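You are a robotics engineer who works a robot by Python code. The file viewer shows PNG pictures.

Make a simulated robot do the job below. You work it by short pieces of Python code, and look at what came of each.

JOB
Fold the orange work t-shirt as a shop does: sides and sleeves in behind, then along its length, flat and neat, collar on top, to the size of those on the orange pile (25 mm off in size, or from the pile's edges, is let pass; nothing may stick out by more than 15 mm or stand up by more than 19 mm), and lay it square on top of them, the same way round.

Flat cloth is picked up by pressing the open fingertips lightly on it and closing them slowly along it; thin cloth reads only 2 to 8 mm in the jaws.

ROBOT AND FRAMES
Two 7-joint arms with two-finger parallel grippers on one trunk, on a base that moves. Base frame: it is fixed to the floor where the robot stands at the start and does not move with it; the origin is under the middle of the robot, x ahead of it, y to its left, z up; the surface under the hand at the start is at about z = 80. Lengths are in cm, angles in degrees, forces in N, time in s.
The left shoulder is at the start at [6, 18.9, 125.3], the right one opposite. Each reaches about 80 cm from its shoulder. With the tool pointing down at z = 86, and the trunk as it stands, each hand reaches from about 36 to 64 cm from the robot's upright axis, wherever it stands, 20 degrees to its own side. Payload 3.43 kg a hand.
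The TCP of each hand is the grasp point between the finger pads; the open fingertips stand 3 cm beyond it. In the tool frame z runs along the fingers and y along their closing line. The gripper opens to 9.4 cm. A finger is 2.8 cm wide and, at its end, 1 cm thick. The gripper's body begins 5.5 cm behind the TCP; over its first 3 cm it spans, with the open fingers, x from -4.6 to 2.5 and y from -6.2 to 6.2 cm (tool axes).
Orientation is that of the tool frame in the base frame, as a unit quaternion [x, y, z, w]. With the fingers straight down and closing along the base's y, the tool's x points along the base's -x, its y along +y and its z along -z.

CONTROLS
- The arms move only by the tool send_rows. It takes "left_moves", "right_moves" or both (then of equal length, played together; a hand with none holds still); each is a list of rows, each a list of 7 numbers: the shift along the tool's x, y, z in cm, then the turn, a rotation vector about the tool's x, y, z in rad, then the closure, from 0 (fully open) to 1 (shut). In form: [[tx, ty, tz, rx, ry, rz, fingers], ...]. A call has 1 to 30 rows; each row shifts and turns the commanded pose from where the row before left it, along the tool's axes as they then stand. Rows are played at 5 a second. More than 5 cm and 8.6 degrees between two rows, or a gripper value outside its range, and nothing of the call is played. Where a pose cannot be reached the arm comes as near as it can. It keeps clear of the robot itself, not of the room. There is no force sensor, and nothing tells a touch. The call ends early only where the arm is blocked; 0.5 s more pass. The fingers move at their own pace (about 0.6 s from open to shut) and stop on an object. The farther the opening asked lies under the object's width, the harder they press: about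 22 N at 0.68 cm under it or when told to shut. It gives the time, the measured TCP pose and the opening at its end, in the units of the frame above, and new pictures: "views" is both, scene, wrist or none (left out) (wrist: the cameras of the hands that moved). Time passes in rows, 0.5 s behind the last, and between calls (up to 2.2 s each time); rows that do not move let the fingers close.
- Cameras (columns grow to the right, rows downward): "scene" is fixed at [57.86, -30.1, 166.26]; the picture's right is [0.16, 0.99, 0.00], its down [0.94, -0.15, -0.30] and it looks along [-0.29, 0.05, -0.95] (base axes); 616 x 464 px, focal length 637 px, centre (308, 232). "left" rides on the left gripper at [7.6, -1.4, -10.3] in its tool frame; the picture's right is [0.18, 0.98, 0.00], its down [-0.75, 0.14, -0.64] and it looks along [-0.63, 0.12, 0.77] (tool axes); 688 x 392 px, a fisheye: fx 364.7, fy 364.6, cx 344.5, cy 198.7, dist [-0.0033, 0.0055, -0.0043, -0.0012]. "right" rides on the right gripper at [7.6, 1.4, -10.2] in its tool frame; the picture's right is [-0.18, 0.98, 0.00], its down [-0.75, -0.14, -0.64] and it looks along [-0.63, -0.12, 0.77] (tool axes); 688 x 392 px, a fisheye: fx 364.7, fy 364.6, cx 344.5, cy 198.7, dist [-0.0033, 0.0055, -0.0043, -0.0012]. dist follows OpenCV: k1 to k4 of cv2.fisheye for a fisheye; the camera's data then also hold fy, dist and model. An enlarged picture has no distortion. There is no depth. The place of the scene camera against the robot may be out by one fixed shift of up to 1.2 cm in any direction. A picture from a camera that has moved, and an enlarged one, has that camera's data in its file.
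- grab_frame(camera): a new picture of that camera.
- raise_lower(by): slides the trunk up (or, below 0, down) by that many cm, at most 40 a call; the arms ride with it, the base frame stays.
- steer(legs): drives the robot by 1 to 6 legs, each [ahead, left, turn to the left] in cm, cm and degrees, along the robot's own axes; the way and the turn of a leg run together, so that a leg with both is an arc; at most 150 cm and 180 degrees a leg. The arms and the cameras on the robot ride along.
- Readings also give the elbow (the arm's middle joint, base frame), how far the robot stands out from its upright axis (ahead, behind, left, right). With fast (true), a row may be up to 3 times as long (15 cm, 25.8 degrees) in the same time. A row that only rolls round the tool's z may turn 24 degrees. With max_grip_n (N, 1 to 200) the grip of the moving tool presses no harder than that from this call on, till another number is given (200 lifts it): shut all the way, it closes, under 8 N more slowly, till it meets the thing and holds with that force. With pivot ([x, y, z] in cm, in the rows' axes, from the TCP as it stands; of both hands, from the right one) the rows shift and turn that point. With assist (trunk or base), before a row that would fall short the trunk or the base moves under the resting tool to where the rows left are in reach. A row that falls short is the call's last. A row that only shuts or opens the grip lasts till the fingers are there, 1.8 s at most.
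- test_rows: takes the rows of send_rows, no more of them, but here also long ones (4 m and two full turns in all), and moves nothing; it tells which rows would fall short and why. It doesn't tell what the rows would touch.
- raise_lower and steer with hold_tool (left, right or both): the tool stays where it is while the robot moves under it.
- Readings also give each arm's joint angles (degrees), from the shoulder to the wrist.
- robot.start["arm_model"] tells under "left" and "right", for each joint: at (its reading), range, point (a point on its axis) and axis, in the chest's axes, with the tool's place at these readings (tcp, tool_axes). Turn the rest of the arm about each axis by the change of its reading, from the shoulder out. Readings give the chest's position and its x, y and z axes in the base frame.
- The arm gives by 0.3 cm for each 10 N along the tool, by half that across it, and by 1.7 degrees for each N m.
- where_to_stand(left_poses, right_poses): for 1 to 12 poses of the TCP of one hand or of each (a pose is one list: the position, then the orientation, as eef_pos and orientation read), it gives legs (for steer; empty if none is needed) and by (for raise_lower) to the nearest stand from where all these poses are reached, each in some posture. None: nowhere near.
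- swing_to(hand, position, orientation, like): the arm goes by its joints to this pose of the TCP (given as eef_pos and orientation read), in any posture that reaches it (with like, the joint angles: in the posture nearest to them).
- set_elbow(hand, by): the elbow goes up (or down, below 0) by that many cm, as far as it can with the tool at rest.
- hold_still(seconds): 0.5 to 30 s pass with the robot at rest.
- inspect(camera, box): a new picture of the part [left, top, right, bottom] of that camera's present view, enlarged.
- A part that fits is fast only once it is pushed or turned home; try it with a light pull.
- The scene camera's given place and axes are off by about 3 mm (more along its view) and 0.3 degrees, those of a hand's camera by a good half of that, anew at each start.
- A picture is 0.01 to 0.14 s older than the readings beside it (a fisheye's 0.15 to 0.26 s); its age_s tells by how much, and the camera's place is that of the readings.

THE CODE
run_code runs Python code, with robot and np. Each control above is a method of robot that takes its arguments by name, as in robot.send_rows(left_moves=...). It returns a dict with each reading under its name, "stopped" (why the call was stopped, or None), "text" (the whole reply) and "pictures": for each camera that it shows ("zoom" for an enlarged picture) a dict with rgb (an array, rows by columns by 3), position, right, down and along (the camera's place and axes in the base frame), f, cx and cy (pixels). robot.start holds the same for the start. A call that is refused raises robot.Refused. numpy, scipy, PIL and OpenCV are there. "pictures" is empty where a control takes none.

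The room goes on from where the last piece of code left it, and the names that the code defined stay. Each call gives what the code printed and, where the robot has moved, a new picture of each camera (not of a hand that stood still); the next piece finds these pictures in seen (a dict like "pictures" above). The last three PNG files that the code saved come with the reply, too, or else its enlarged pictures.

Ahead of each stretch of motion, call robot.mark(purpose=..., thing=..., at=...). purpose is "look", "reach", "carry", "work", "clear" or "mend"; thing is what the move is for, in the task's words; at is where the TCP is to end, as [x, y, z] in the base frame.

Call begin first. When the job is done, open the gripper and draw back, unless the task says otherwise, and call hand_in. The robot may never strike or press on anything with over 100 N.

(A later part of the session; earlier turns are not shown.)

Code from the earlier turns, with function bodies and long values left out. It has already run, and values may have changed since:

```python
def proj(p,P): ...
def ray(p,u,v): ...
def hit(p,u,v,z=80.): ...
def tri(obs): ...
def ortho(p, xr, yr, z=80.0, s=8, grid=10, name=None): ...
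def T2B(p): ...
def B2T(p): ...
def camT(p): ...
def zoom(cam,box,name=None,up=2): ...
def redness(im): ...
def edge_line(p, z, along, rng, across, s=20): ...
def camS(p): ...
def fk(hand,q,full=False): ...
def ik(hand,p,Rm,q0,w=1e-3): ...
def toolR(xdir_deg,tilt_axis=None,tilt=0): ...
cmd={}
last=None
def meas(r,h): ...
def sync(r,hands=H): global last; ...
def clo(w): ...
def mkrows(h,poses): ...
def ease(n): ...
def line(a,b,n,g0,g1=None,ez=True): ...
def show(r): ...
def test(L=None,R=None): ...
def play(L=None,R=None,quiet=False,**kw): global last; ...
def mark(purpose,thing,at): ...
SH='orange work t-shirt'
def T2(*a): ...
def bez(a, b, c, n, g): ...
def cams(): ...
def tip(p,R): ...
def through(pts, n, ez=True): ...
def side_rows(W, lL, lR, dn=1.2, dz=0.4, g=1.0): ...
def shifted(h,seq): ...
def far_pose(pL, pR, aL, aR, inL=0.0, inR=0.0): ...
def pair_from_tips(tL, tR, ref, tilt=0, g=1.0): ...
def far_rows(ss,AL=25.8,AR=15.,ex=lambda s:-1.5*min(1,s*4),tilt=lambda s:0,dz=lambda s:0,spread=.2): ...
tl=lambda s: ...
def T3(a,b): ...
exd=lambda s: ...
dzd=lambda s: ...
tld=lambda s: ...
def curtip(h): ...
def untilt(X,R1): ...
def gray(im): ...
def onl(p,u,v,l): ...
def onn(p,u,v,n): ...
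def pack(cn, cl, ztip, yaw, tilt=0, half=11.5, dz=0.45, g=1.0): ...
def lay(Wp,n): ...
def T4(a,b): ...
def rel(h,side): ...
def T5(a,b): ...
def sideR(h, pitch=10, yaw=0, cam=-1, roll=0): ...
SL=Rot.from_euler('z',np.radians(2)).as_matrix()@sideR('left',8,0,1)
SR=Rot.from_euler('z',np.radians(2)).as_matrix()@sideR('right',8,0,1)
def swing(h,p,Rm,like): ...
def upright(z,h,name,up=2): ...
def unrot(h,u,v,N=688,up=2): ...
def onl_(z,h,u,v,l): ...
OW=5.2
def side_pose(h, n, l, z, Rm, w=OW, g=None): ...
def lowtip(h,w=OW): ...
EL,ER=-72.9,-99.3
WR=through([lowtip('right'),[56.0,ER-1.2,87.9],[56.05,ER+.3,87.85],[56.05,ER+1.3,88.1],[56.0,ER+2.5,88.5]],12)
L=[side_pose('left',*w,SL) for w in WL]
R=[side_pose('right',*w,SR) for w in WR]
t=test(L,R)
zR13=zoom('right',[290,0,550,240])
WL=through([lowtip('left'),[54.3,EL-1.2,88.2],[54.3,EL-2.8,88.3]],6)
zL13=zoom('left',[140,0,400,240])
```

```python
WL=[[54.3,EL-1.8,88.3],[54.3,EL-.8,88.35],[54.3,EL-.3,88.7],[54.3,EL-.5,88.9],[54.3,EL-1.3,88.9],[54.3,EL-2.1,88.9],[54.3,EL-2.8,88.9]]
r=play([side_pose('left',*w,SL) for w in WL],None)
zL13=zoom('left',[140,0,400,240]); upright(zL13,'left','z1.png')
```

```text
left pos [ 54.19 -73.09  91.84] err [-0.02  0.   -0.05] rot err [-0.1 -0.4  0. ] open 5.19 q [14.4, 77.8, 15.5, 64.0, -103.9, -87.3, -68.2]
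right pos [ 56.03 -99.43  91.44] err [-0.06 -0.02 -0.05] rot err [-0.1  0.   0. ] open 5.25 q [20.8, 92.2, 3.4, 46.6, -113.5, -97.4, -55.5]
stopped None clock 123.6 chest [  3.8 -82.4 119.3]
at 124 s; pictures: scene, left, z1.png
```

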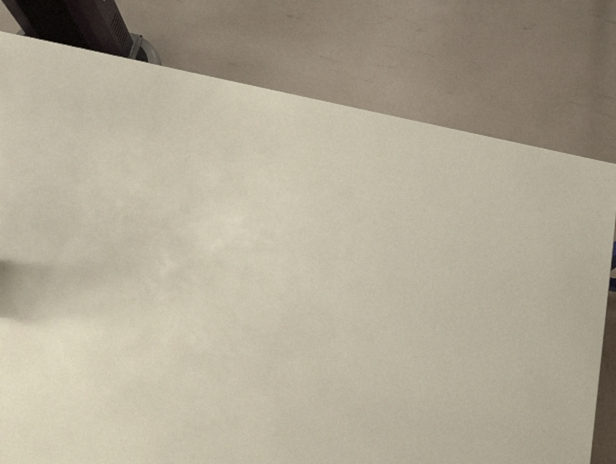

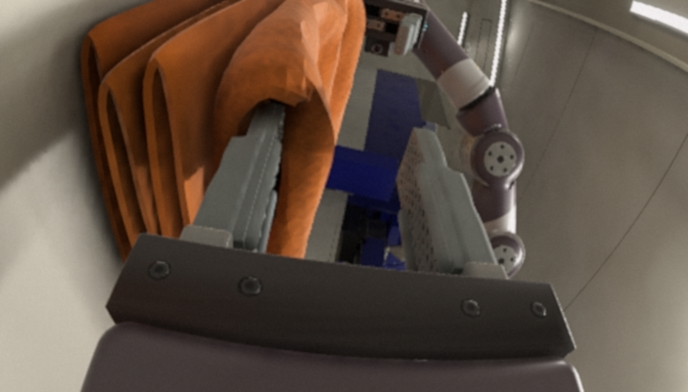

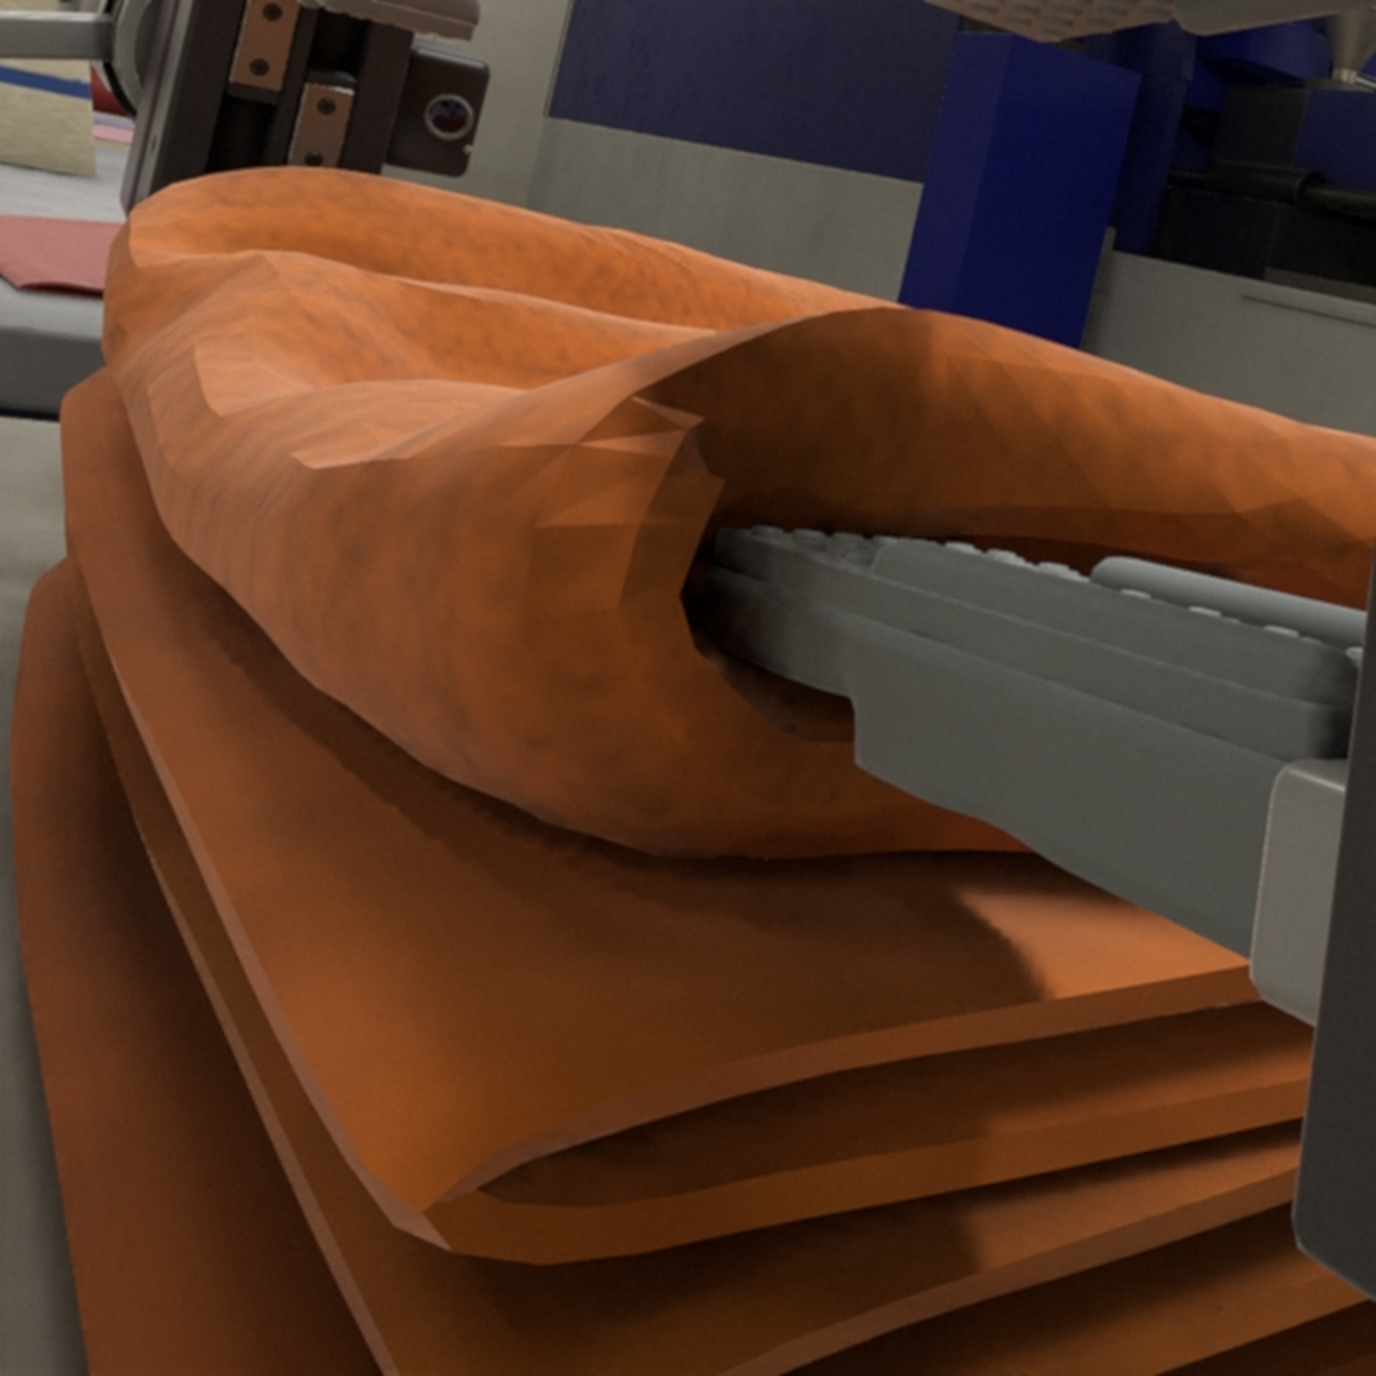

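```python
print(cmd)
from PIL import Image
for h in ['left','right']:
    r=robot.grab_frame(camera=h)
    p=r['pictures'][h]
    Image.fromarray(p['rgb']).resize((1376,784),Image.LANCZOS).save(f'/tmp/now_{h}.png')
print(r['text'][:1500])
```

```text
{'left': (array([ 54.20894881, -73.09263516,  91.89221628]), array([[ 0.99939083,  0.00485707,  0.03455986],
       [ 0.0348995 , -0.13908832, -0.98966482],
       [ 0.        ,  0.99026807, -0.1391731 ]])), 'right': (array([ 56.09105119, -99.40736484,  91.49221628]), array([[ 0.99939083,  0.00485707, -0.03455986],
       [ 0.0348995 , -0.13908832,  0.98966482],
       [ 0.        , -0.99026807, -0.1391731 ]]))}
taken
at 124 s; pictures: now_left.png, now_right.png
```

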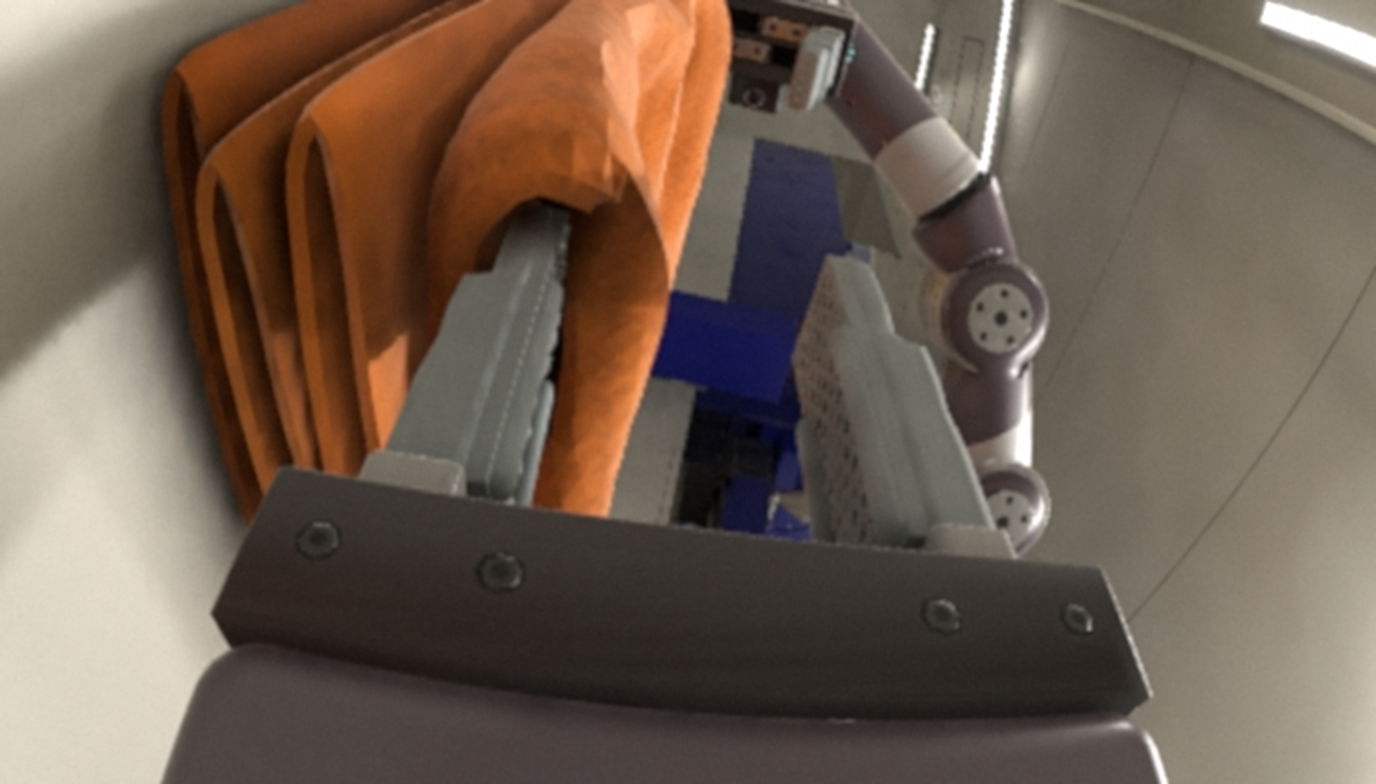

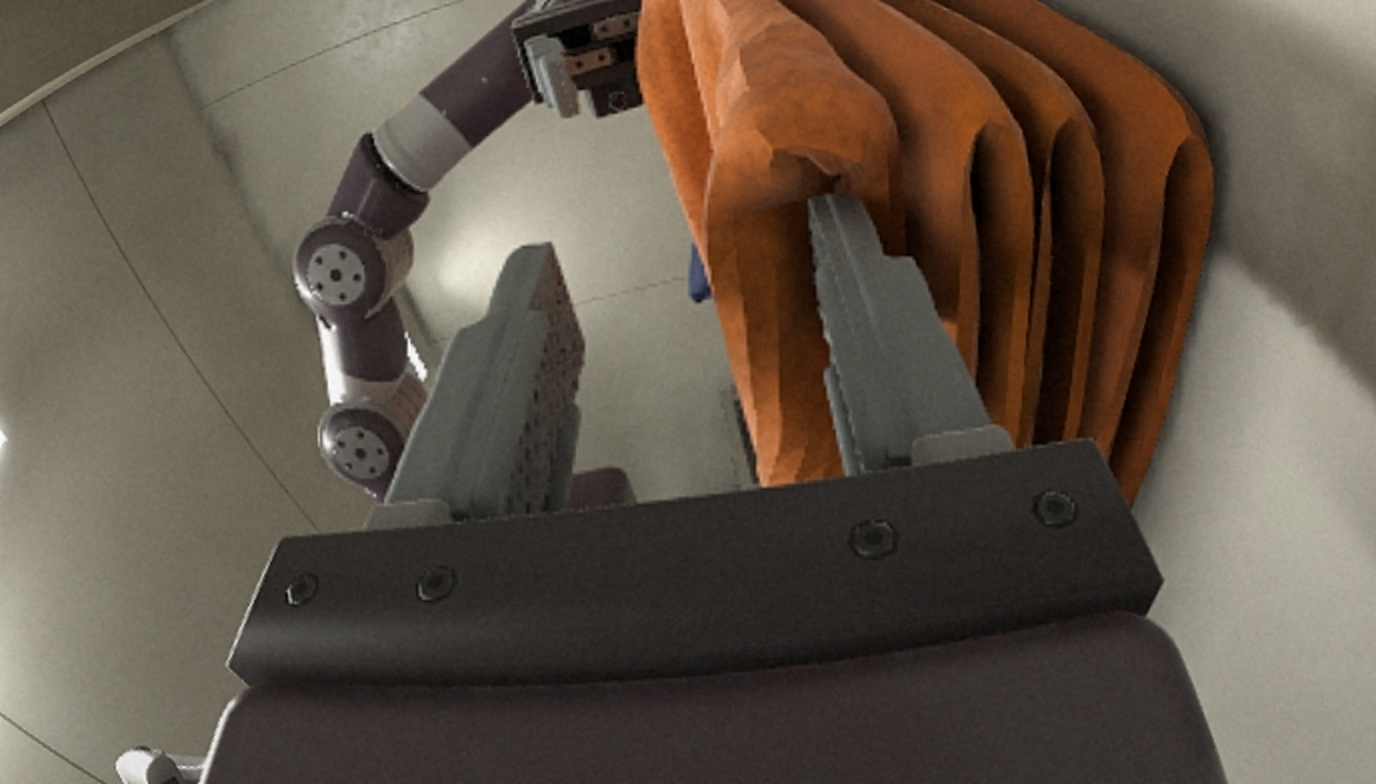

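```python
zl=zoom('left',[140,0,400,240]); upright(zl,'left','/tmp/zl.png')
zr=zoom('right',[290,0,550,240]); upright(zr,'right','/tmp/zr.png')
print(last['text'][:2500])
```

```text
clock: 123.6
left_eef_pos: [21.94, -88.3, 91.84]
left_orientation: [0.742, -0.137, -0.115, 0.647]
left_opening: 5.19
left_joint angles: [14.4, 77.8, 15.5, 64.0, -103.9, -87.3, -68.2]
left_elbow: [15.31, -67.1, 118.39]
right_eef_pos: [13.52, -113.33, 91.44]
right_orientation: [0.743, -0.135, 0.117, -0.645]
right_opening: 5.25
right_joint angles: [20.8, 92.2, 3.4, 46.6, -113.5, -97.4, -55.5]
right_elbow: [-7.69, -118.81, 113.69]
left joints allow a turn about the tool's z of: [110.0, -240.0]
trunk travel left (down, up): [-76.5, 22.5]
robot x, y, heading: [-28.51, -77.26, -23.1]
stands out: [63.0, 24.0, 34.0, 41.0]
chest position: [-28.13, -77.57, 119.34]
chest axes: [[0.9197, -0.3927, -0.0025], [0.3927, 0.9197, 0.0003], [0.0022, -0.0013, 1.0]]
at 124 s; pictures: zl.png, zr.png
```

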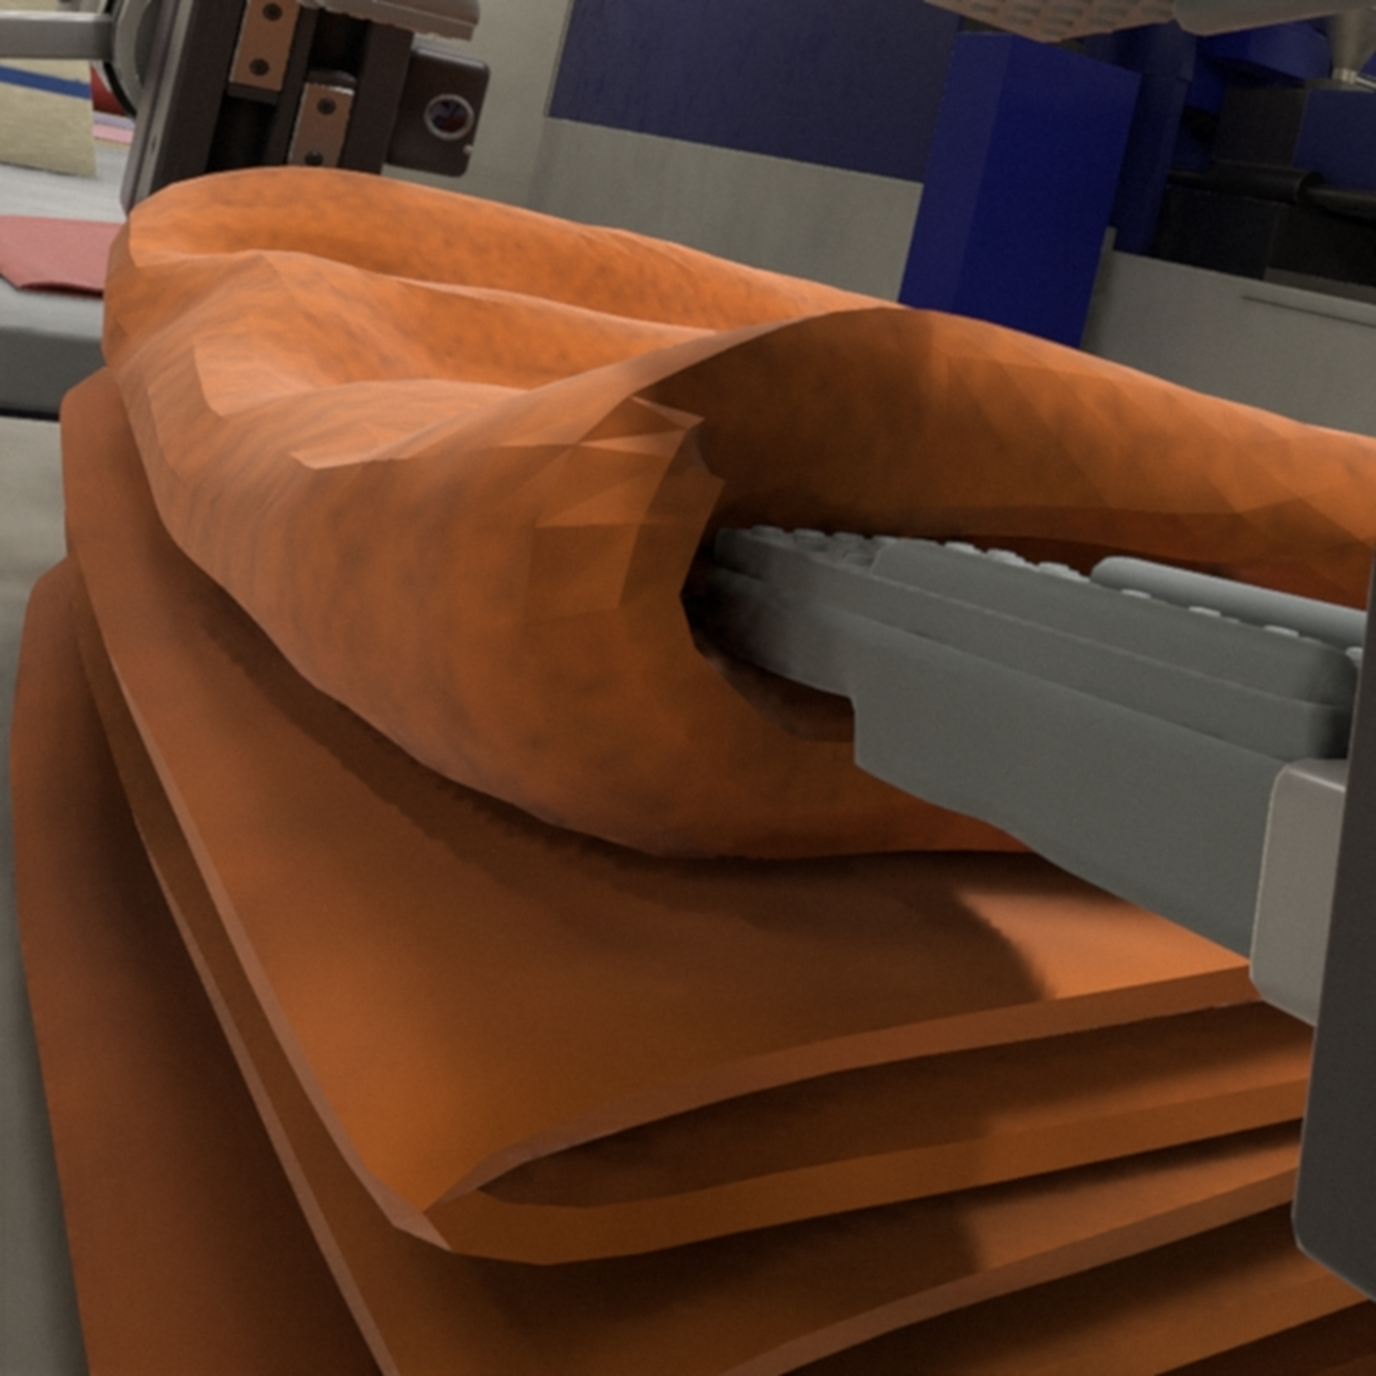

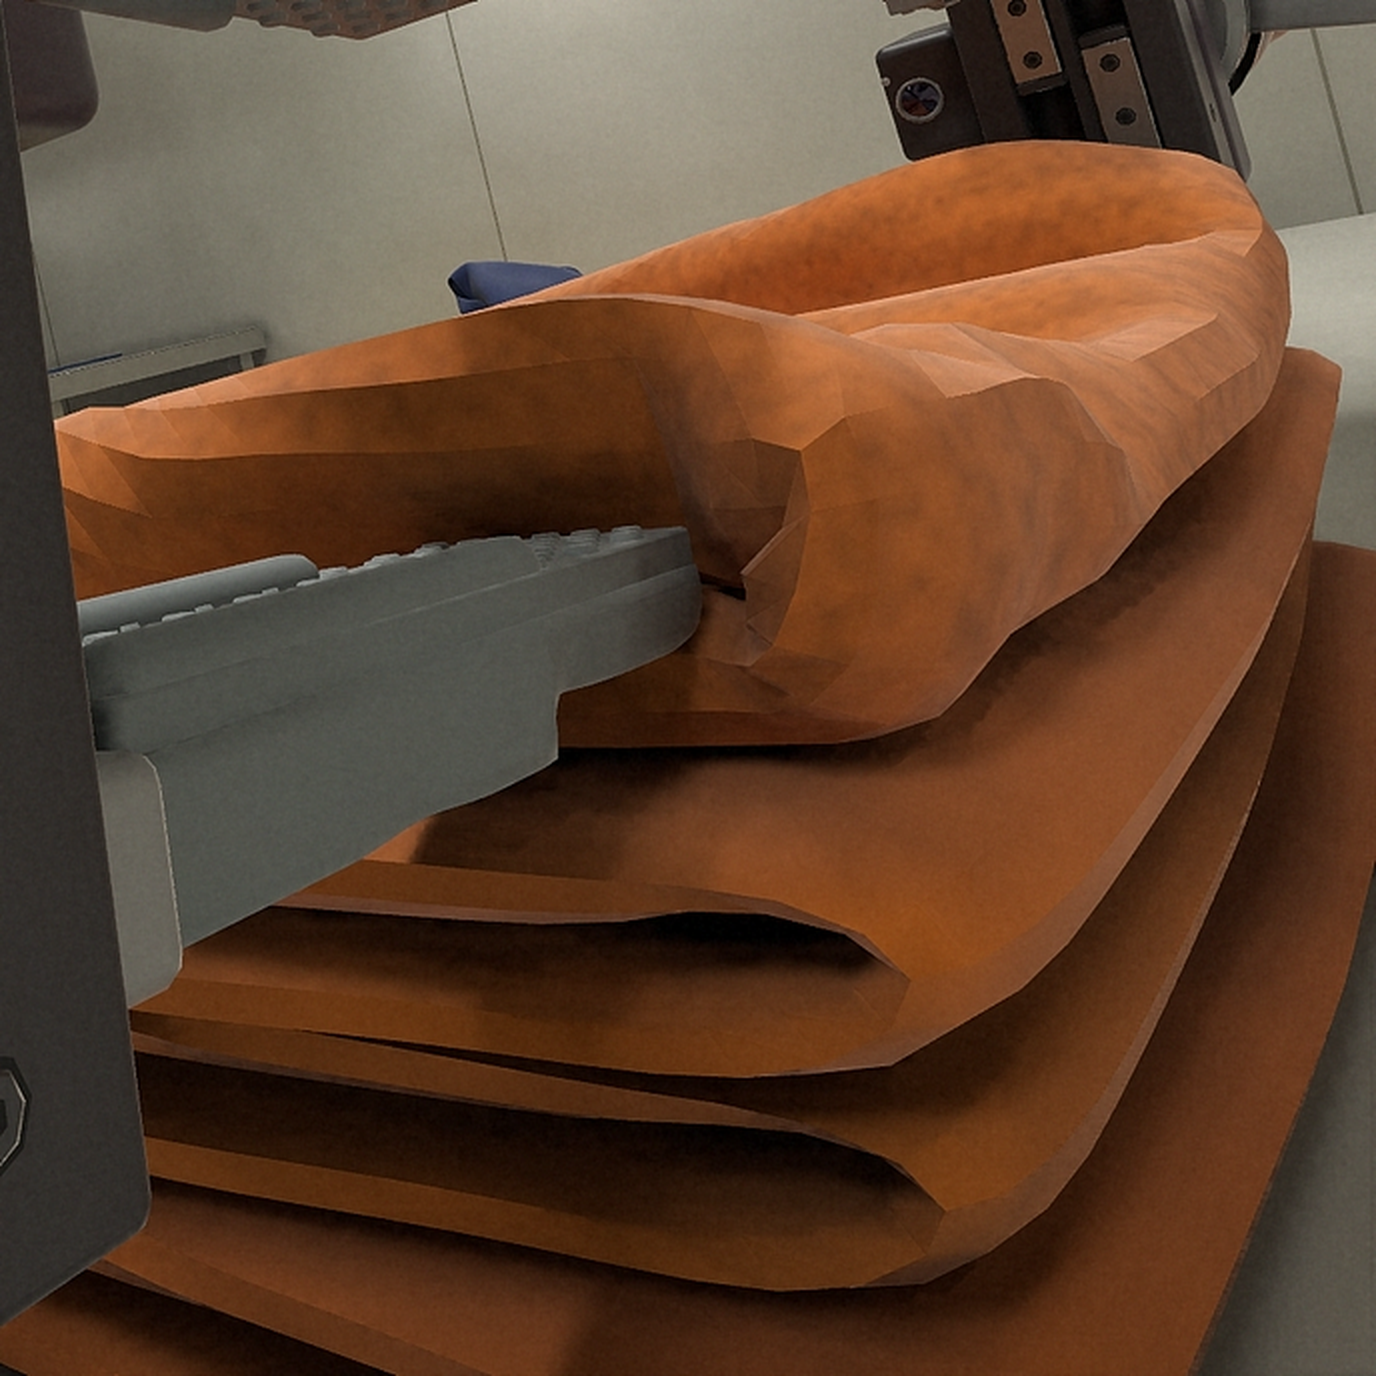

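```python
tl=lowtip('left',5.2); tr=lowtip('right',5.2); print(tl,tr)
ws=[4.2,3.2,2.2,1.4,0.7]
L=[side_pose('left',*tl,SL,w) for w in ws]+[side_pose('left',*tl,SL,0.45,1.)]*2
R=[side_pose('right',*tr,SR,w) for w in ws]+[side_pose('right',*tr,SR,0.45,1.)]*2
print(test(L,R))
mark('mend',SH,L[-1][0])
r=play(L,R)
zl=zoom('left',[140,0,400,240]); upright(zl,'left','/tmp/zl.png',1)
zr=zoom('right',[290,0,550,240]); upright(zr,'right','/tmp/zr.png',1)
```

```text
[ 54.3 -75.7  88.9] [ 56.  -96.8  88.5]
every row is in reach
left pos [ 54.21 -72.75  89.54] err [ 0.01  0.01 -0.  ] rot err [-0.2 -0.1 -0.3] open 0.27 q [14.8, 83.0, 14.3, 59.3, -104.5, -87.8, -67.3]
right pos [ 56.13 -99.73  89.05] err [ 0.02  0.01 -0.09] rot err [0.2 0.  0.3] open 0.3 q [21.0, 100.5, 0.2, 38.3, -113.4, -99.2, -52.7]
stopped None clock 125.1 chest [  3.8 -82.4 119.3]
at 125 s; pictures: scene, right, left, zl.png, zr.png
```

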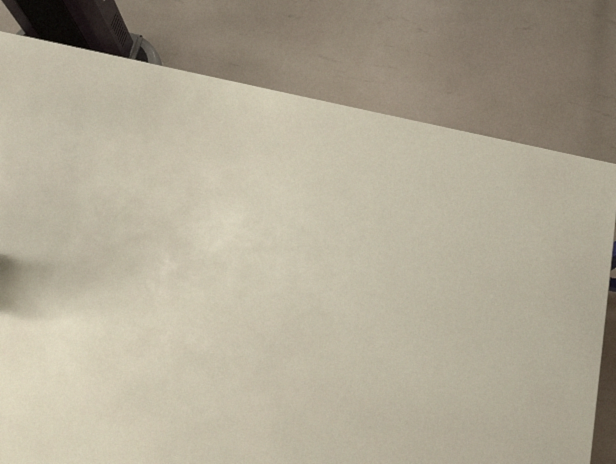

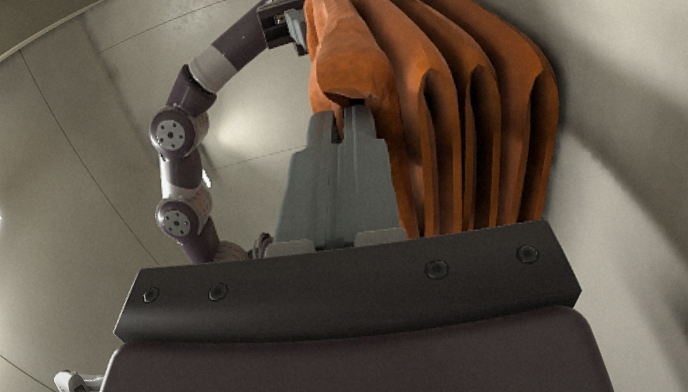

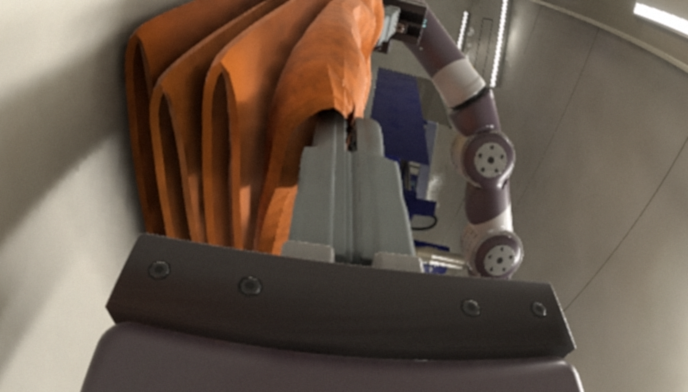

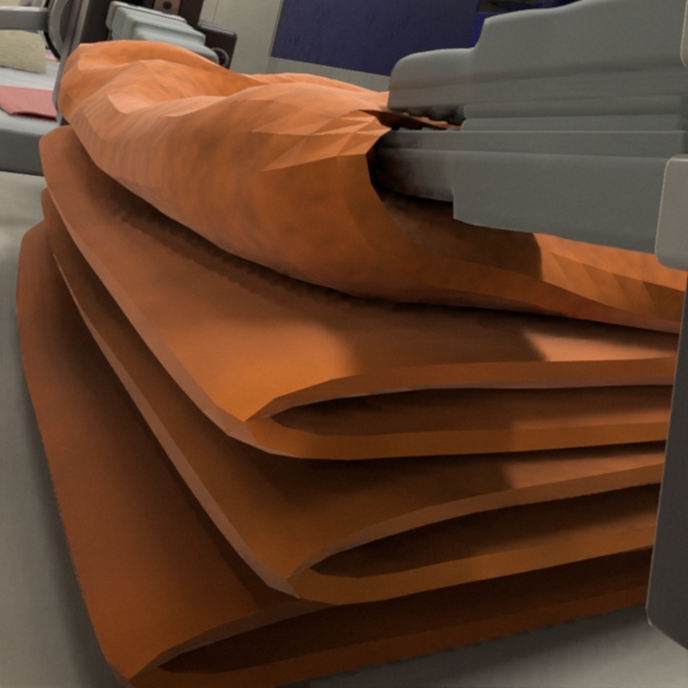

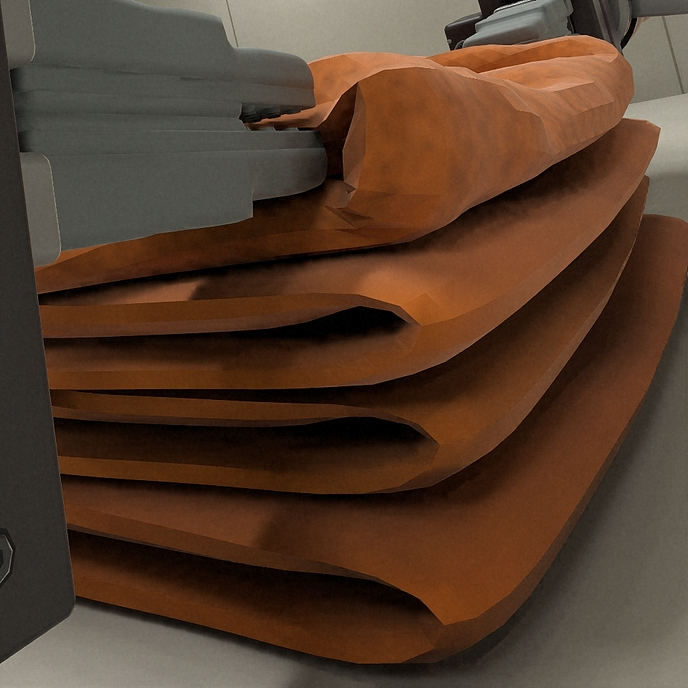

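```python
L=[side_pose('left',*(tl+np.array([0,1.5,2.6])*t),SL,0.45,1.) for t in ease(5)]
R=[side_pose('right',*(tr+np.array([0,-1.5,3.0])*t),SR,0.45,1.) for t in ease(5)]
mark('mend',SH,L[-1][0])
r=play(L,R)
zl=zoom('left',[140,0,400,240]); upright(zl,'left','/tmp/zl.png',2)
zr=zoom('right',[290,0,550,240]); upright(zr,'right','/tmp/zr.png',2)
```

```text
left pos [ 54.22 -71.23  92.09] err [ 0.02  0.03 -0.05] rot err [-0.2 -0.1 -0.3] open 0.27 q [16.7, 78.3, 14.9, 62.6, -106.3, -88.7, -66.7]
right pos [  56.07 -101.23   92.03] err [-0.04  0.01 -0.11] rot err [0.1 0.2 0.3] open 0.3 q [22.6, 93.4, 2.3, 44.1, -114.8, -99.8, -53.7]
stopped None clock 126.6 chest [  3.8 -82.4 119.3]
at 127 s; pictures: scene, right, left, zl.png, zr.png
```

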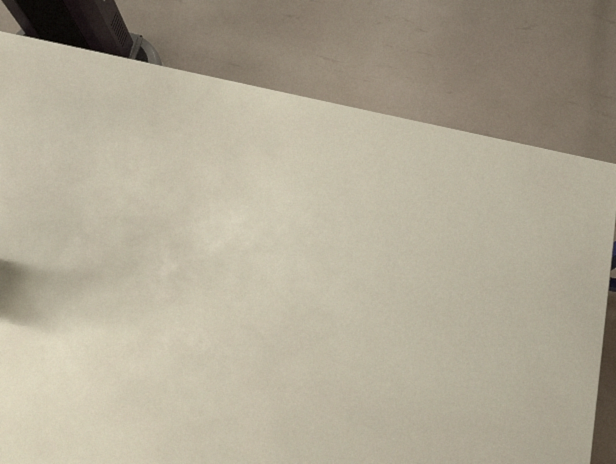

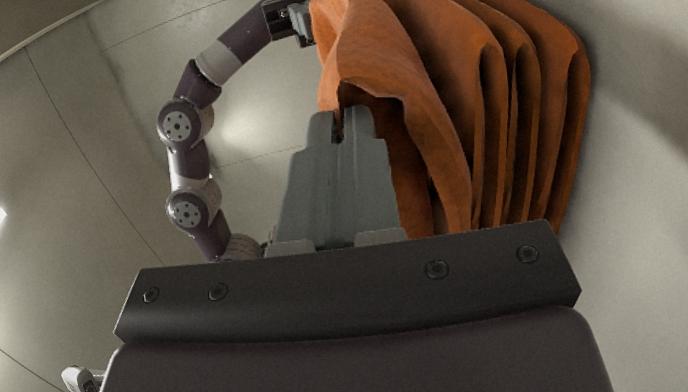

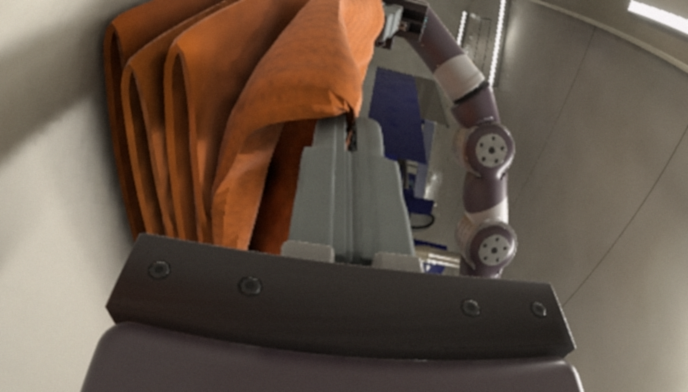

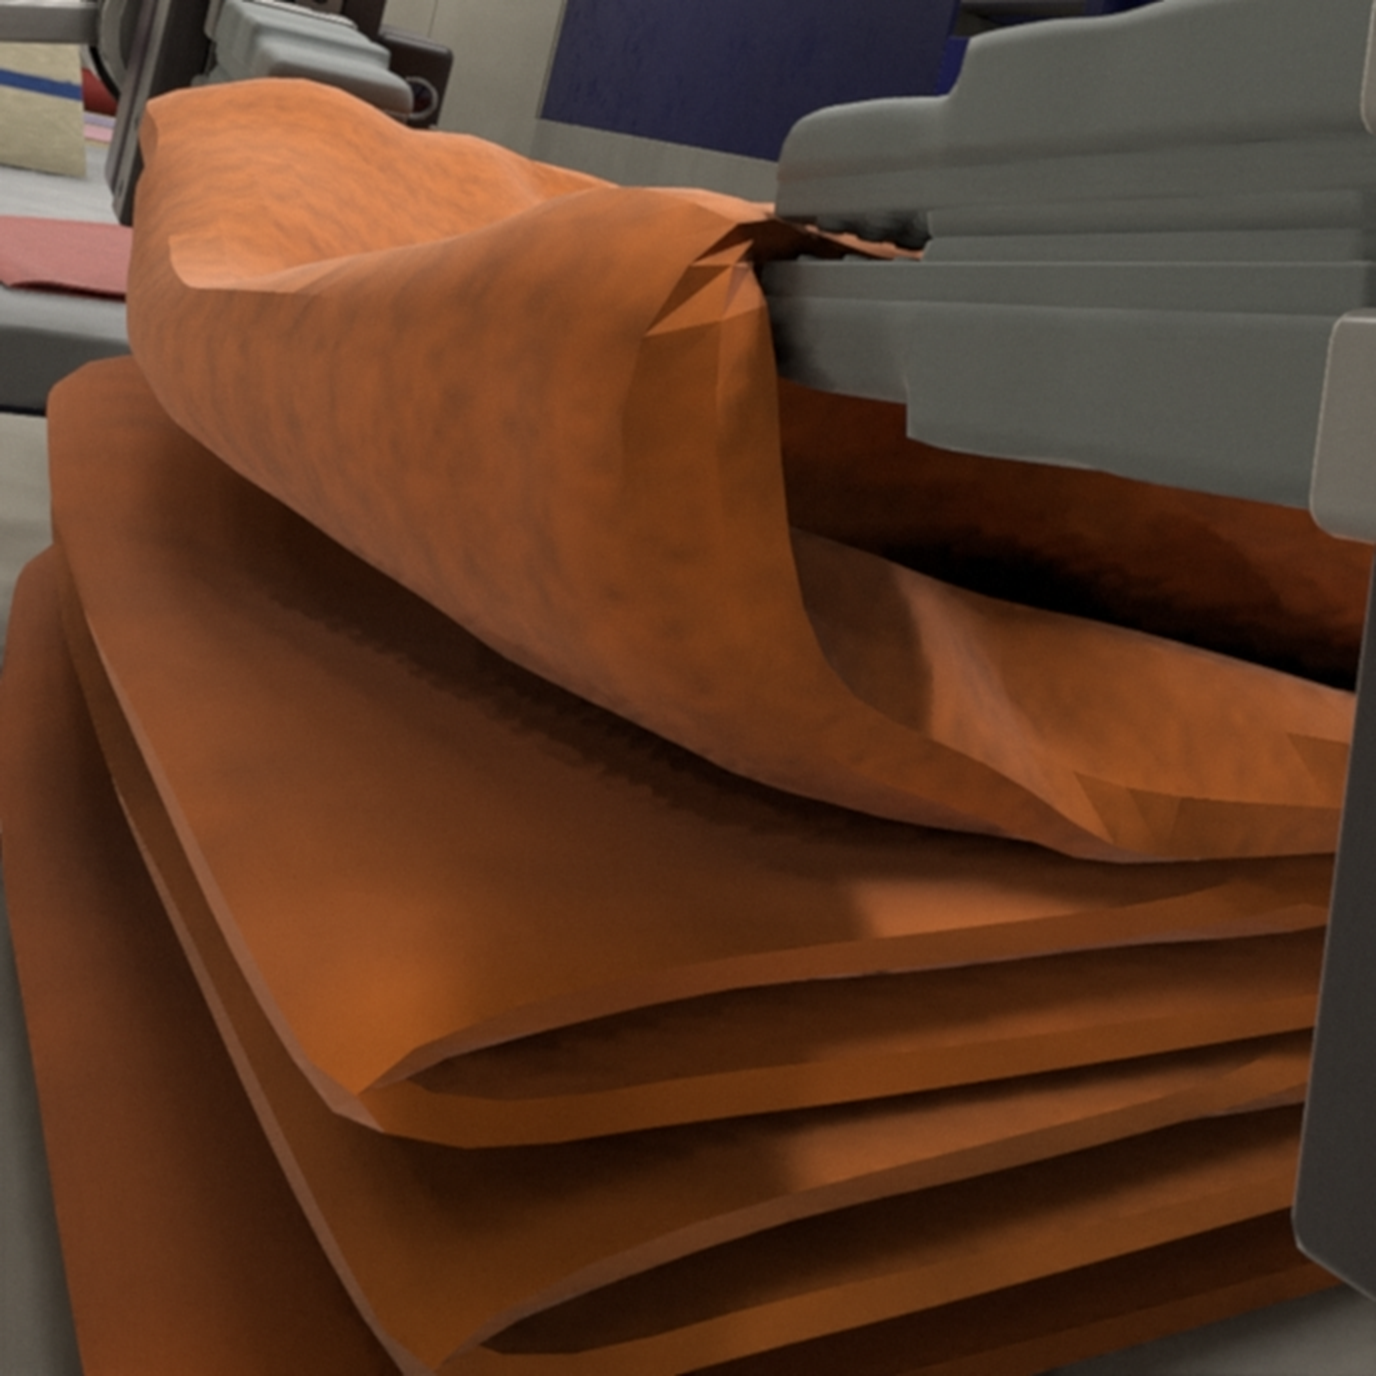

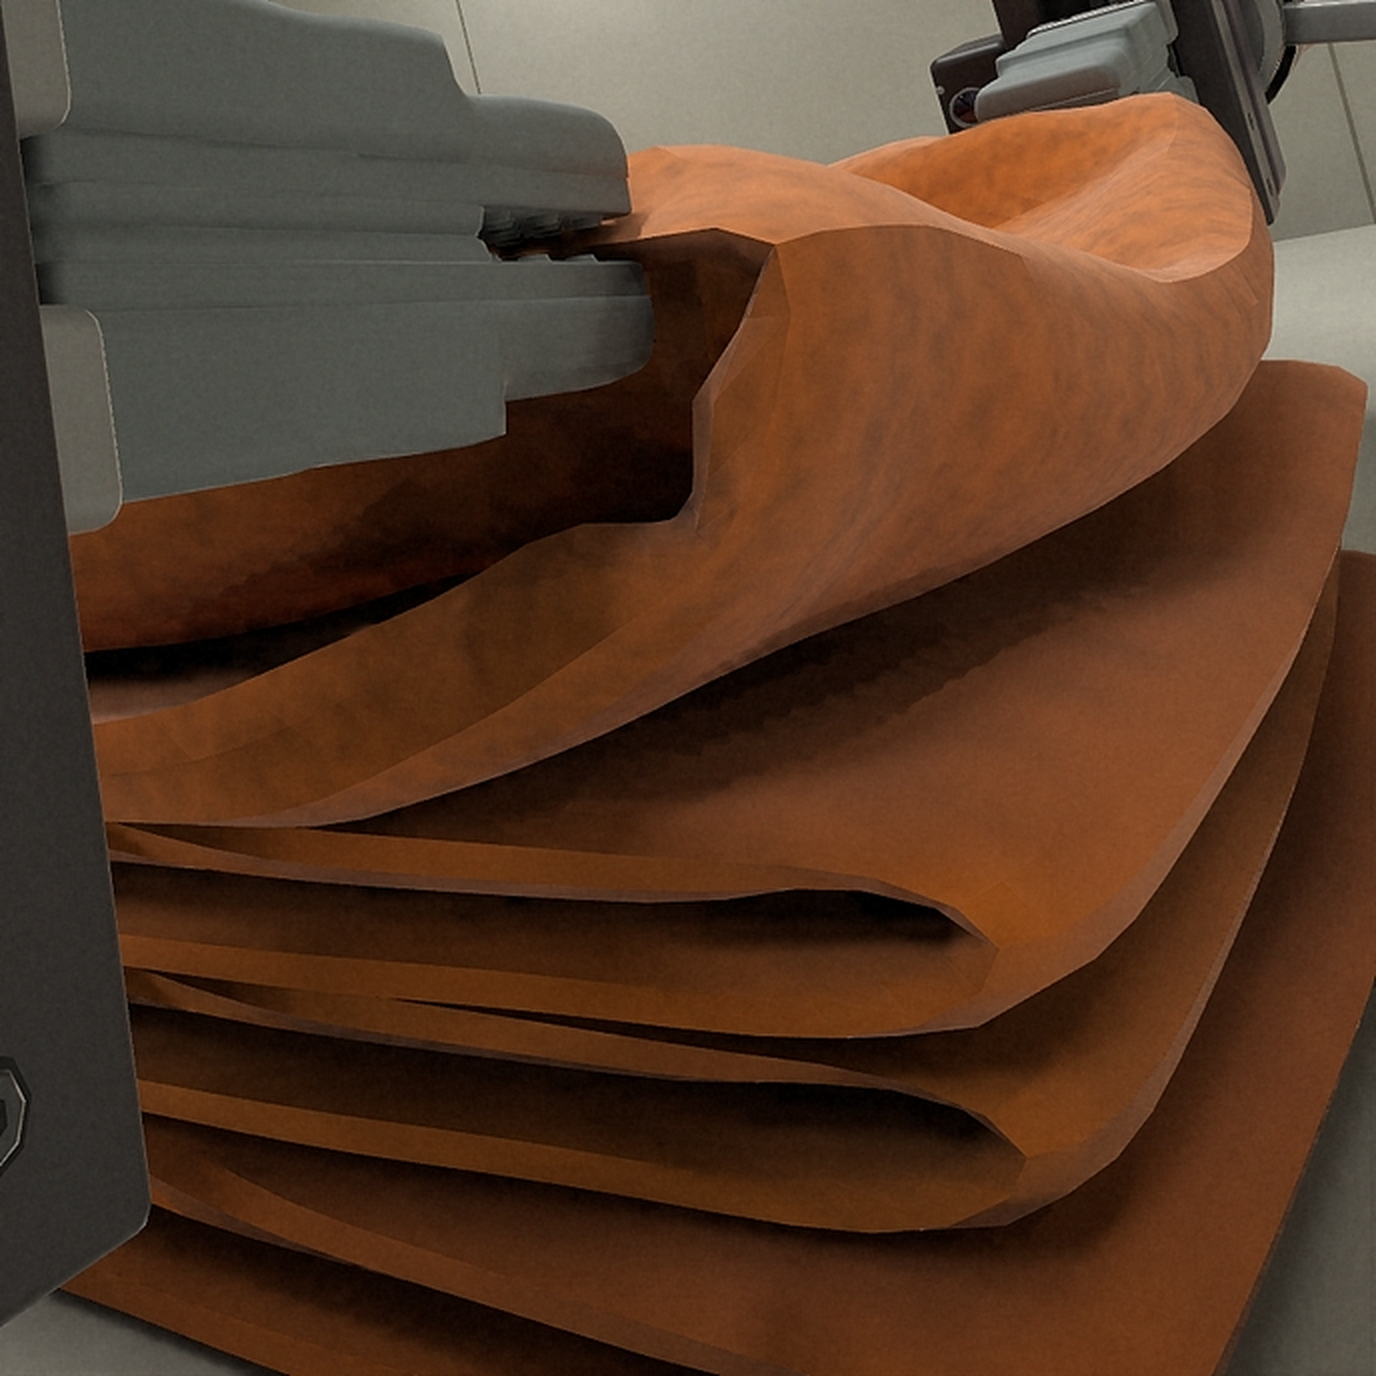

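```python
tl=lowtip('left',.45); tr=lowtip('right',.45); print(tl,tr)
ZL,ZR=88.45,88.35
L=[];R=[]
for t,w in ((.25,1.8),(.6,3.4),(.9,4.8),(1,5.2)):
    L.append(side_pose('left',tl[0]-.6*t,tl[1]-.3*t,tl[2]+(ZL-tl[2])*t,SL,w))
    R.append(side_pose('right',tr[0]-1.0*t,tr[1]+.3*t,tr[2]+(ZR-tr[2])*t,SR,w))
def zig(h,n0,l0,z,ns,dl,k=3,w=5.2):
    out=[];Rm=SL if h=='left' else SR
    for n1 in ns:
        for t in ease(k):
            out.append(side_pose(h,n0+(n1-n0)*t,l0+dl*t,z,Rm,w))
        n0=n1;l0+=dl
    return out
L+=zig('left',tl[0]-.6,tl[1]-.3,ZL,[49.8,53.6,49.8],-.9)
R+=zig('right',tr[0]-1.,tr[1]+.3,ZR,[50.8,54.8,50.8],.9)
print(test(L,R))
mark('mend',SH,L[-1][0])
r=play(L,R)
print(lowtip('left'),lowtip('right'))
zl=zoom('left',[140,0,400,240]); upright(zl,'left','/tmp/zl.png',2)
zr=zoom('right',[290,0,550,240]); upright(zr,'right','/tmp/zr.png',2)
```

```text
[ 54.3 -74.2  91.5] [ 56.  -98.3  91.5]
every row is in reach
left pos [ 49.76 -74.61  91.45] err [ 0.05 -0.01  0.01] rot err [-0.2 -0.1  0. ] open 5.16 q [13.8, 71.3, 22.6, 72.8, -102.7, -84.9, -77.2]
right pos [ 50.8  -97.96  91.3 ] err [-0.09 -0.05 -0.04] rot err [ 0.1  0.1 -0.1] open 5.22 q [21.5, 79.6, 14.4, 62.4, -115.1, -92.0, -68.5]
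stopped None clock 129.8 chest [  3.8 -82.4 119.3]
[ 49.8  -77.2   88.45] [ 50.8  -95.3   88.35]
at 130 s; pictures: scene, right, left, zl.png, zr.png
```

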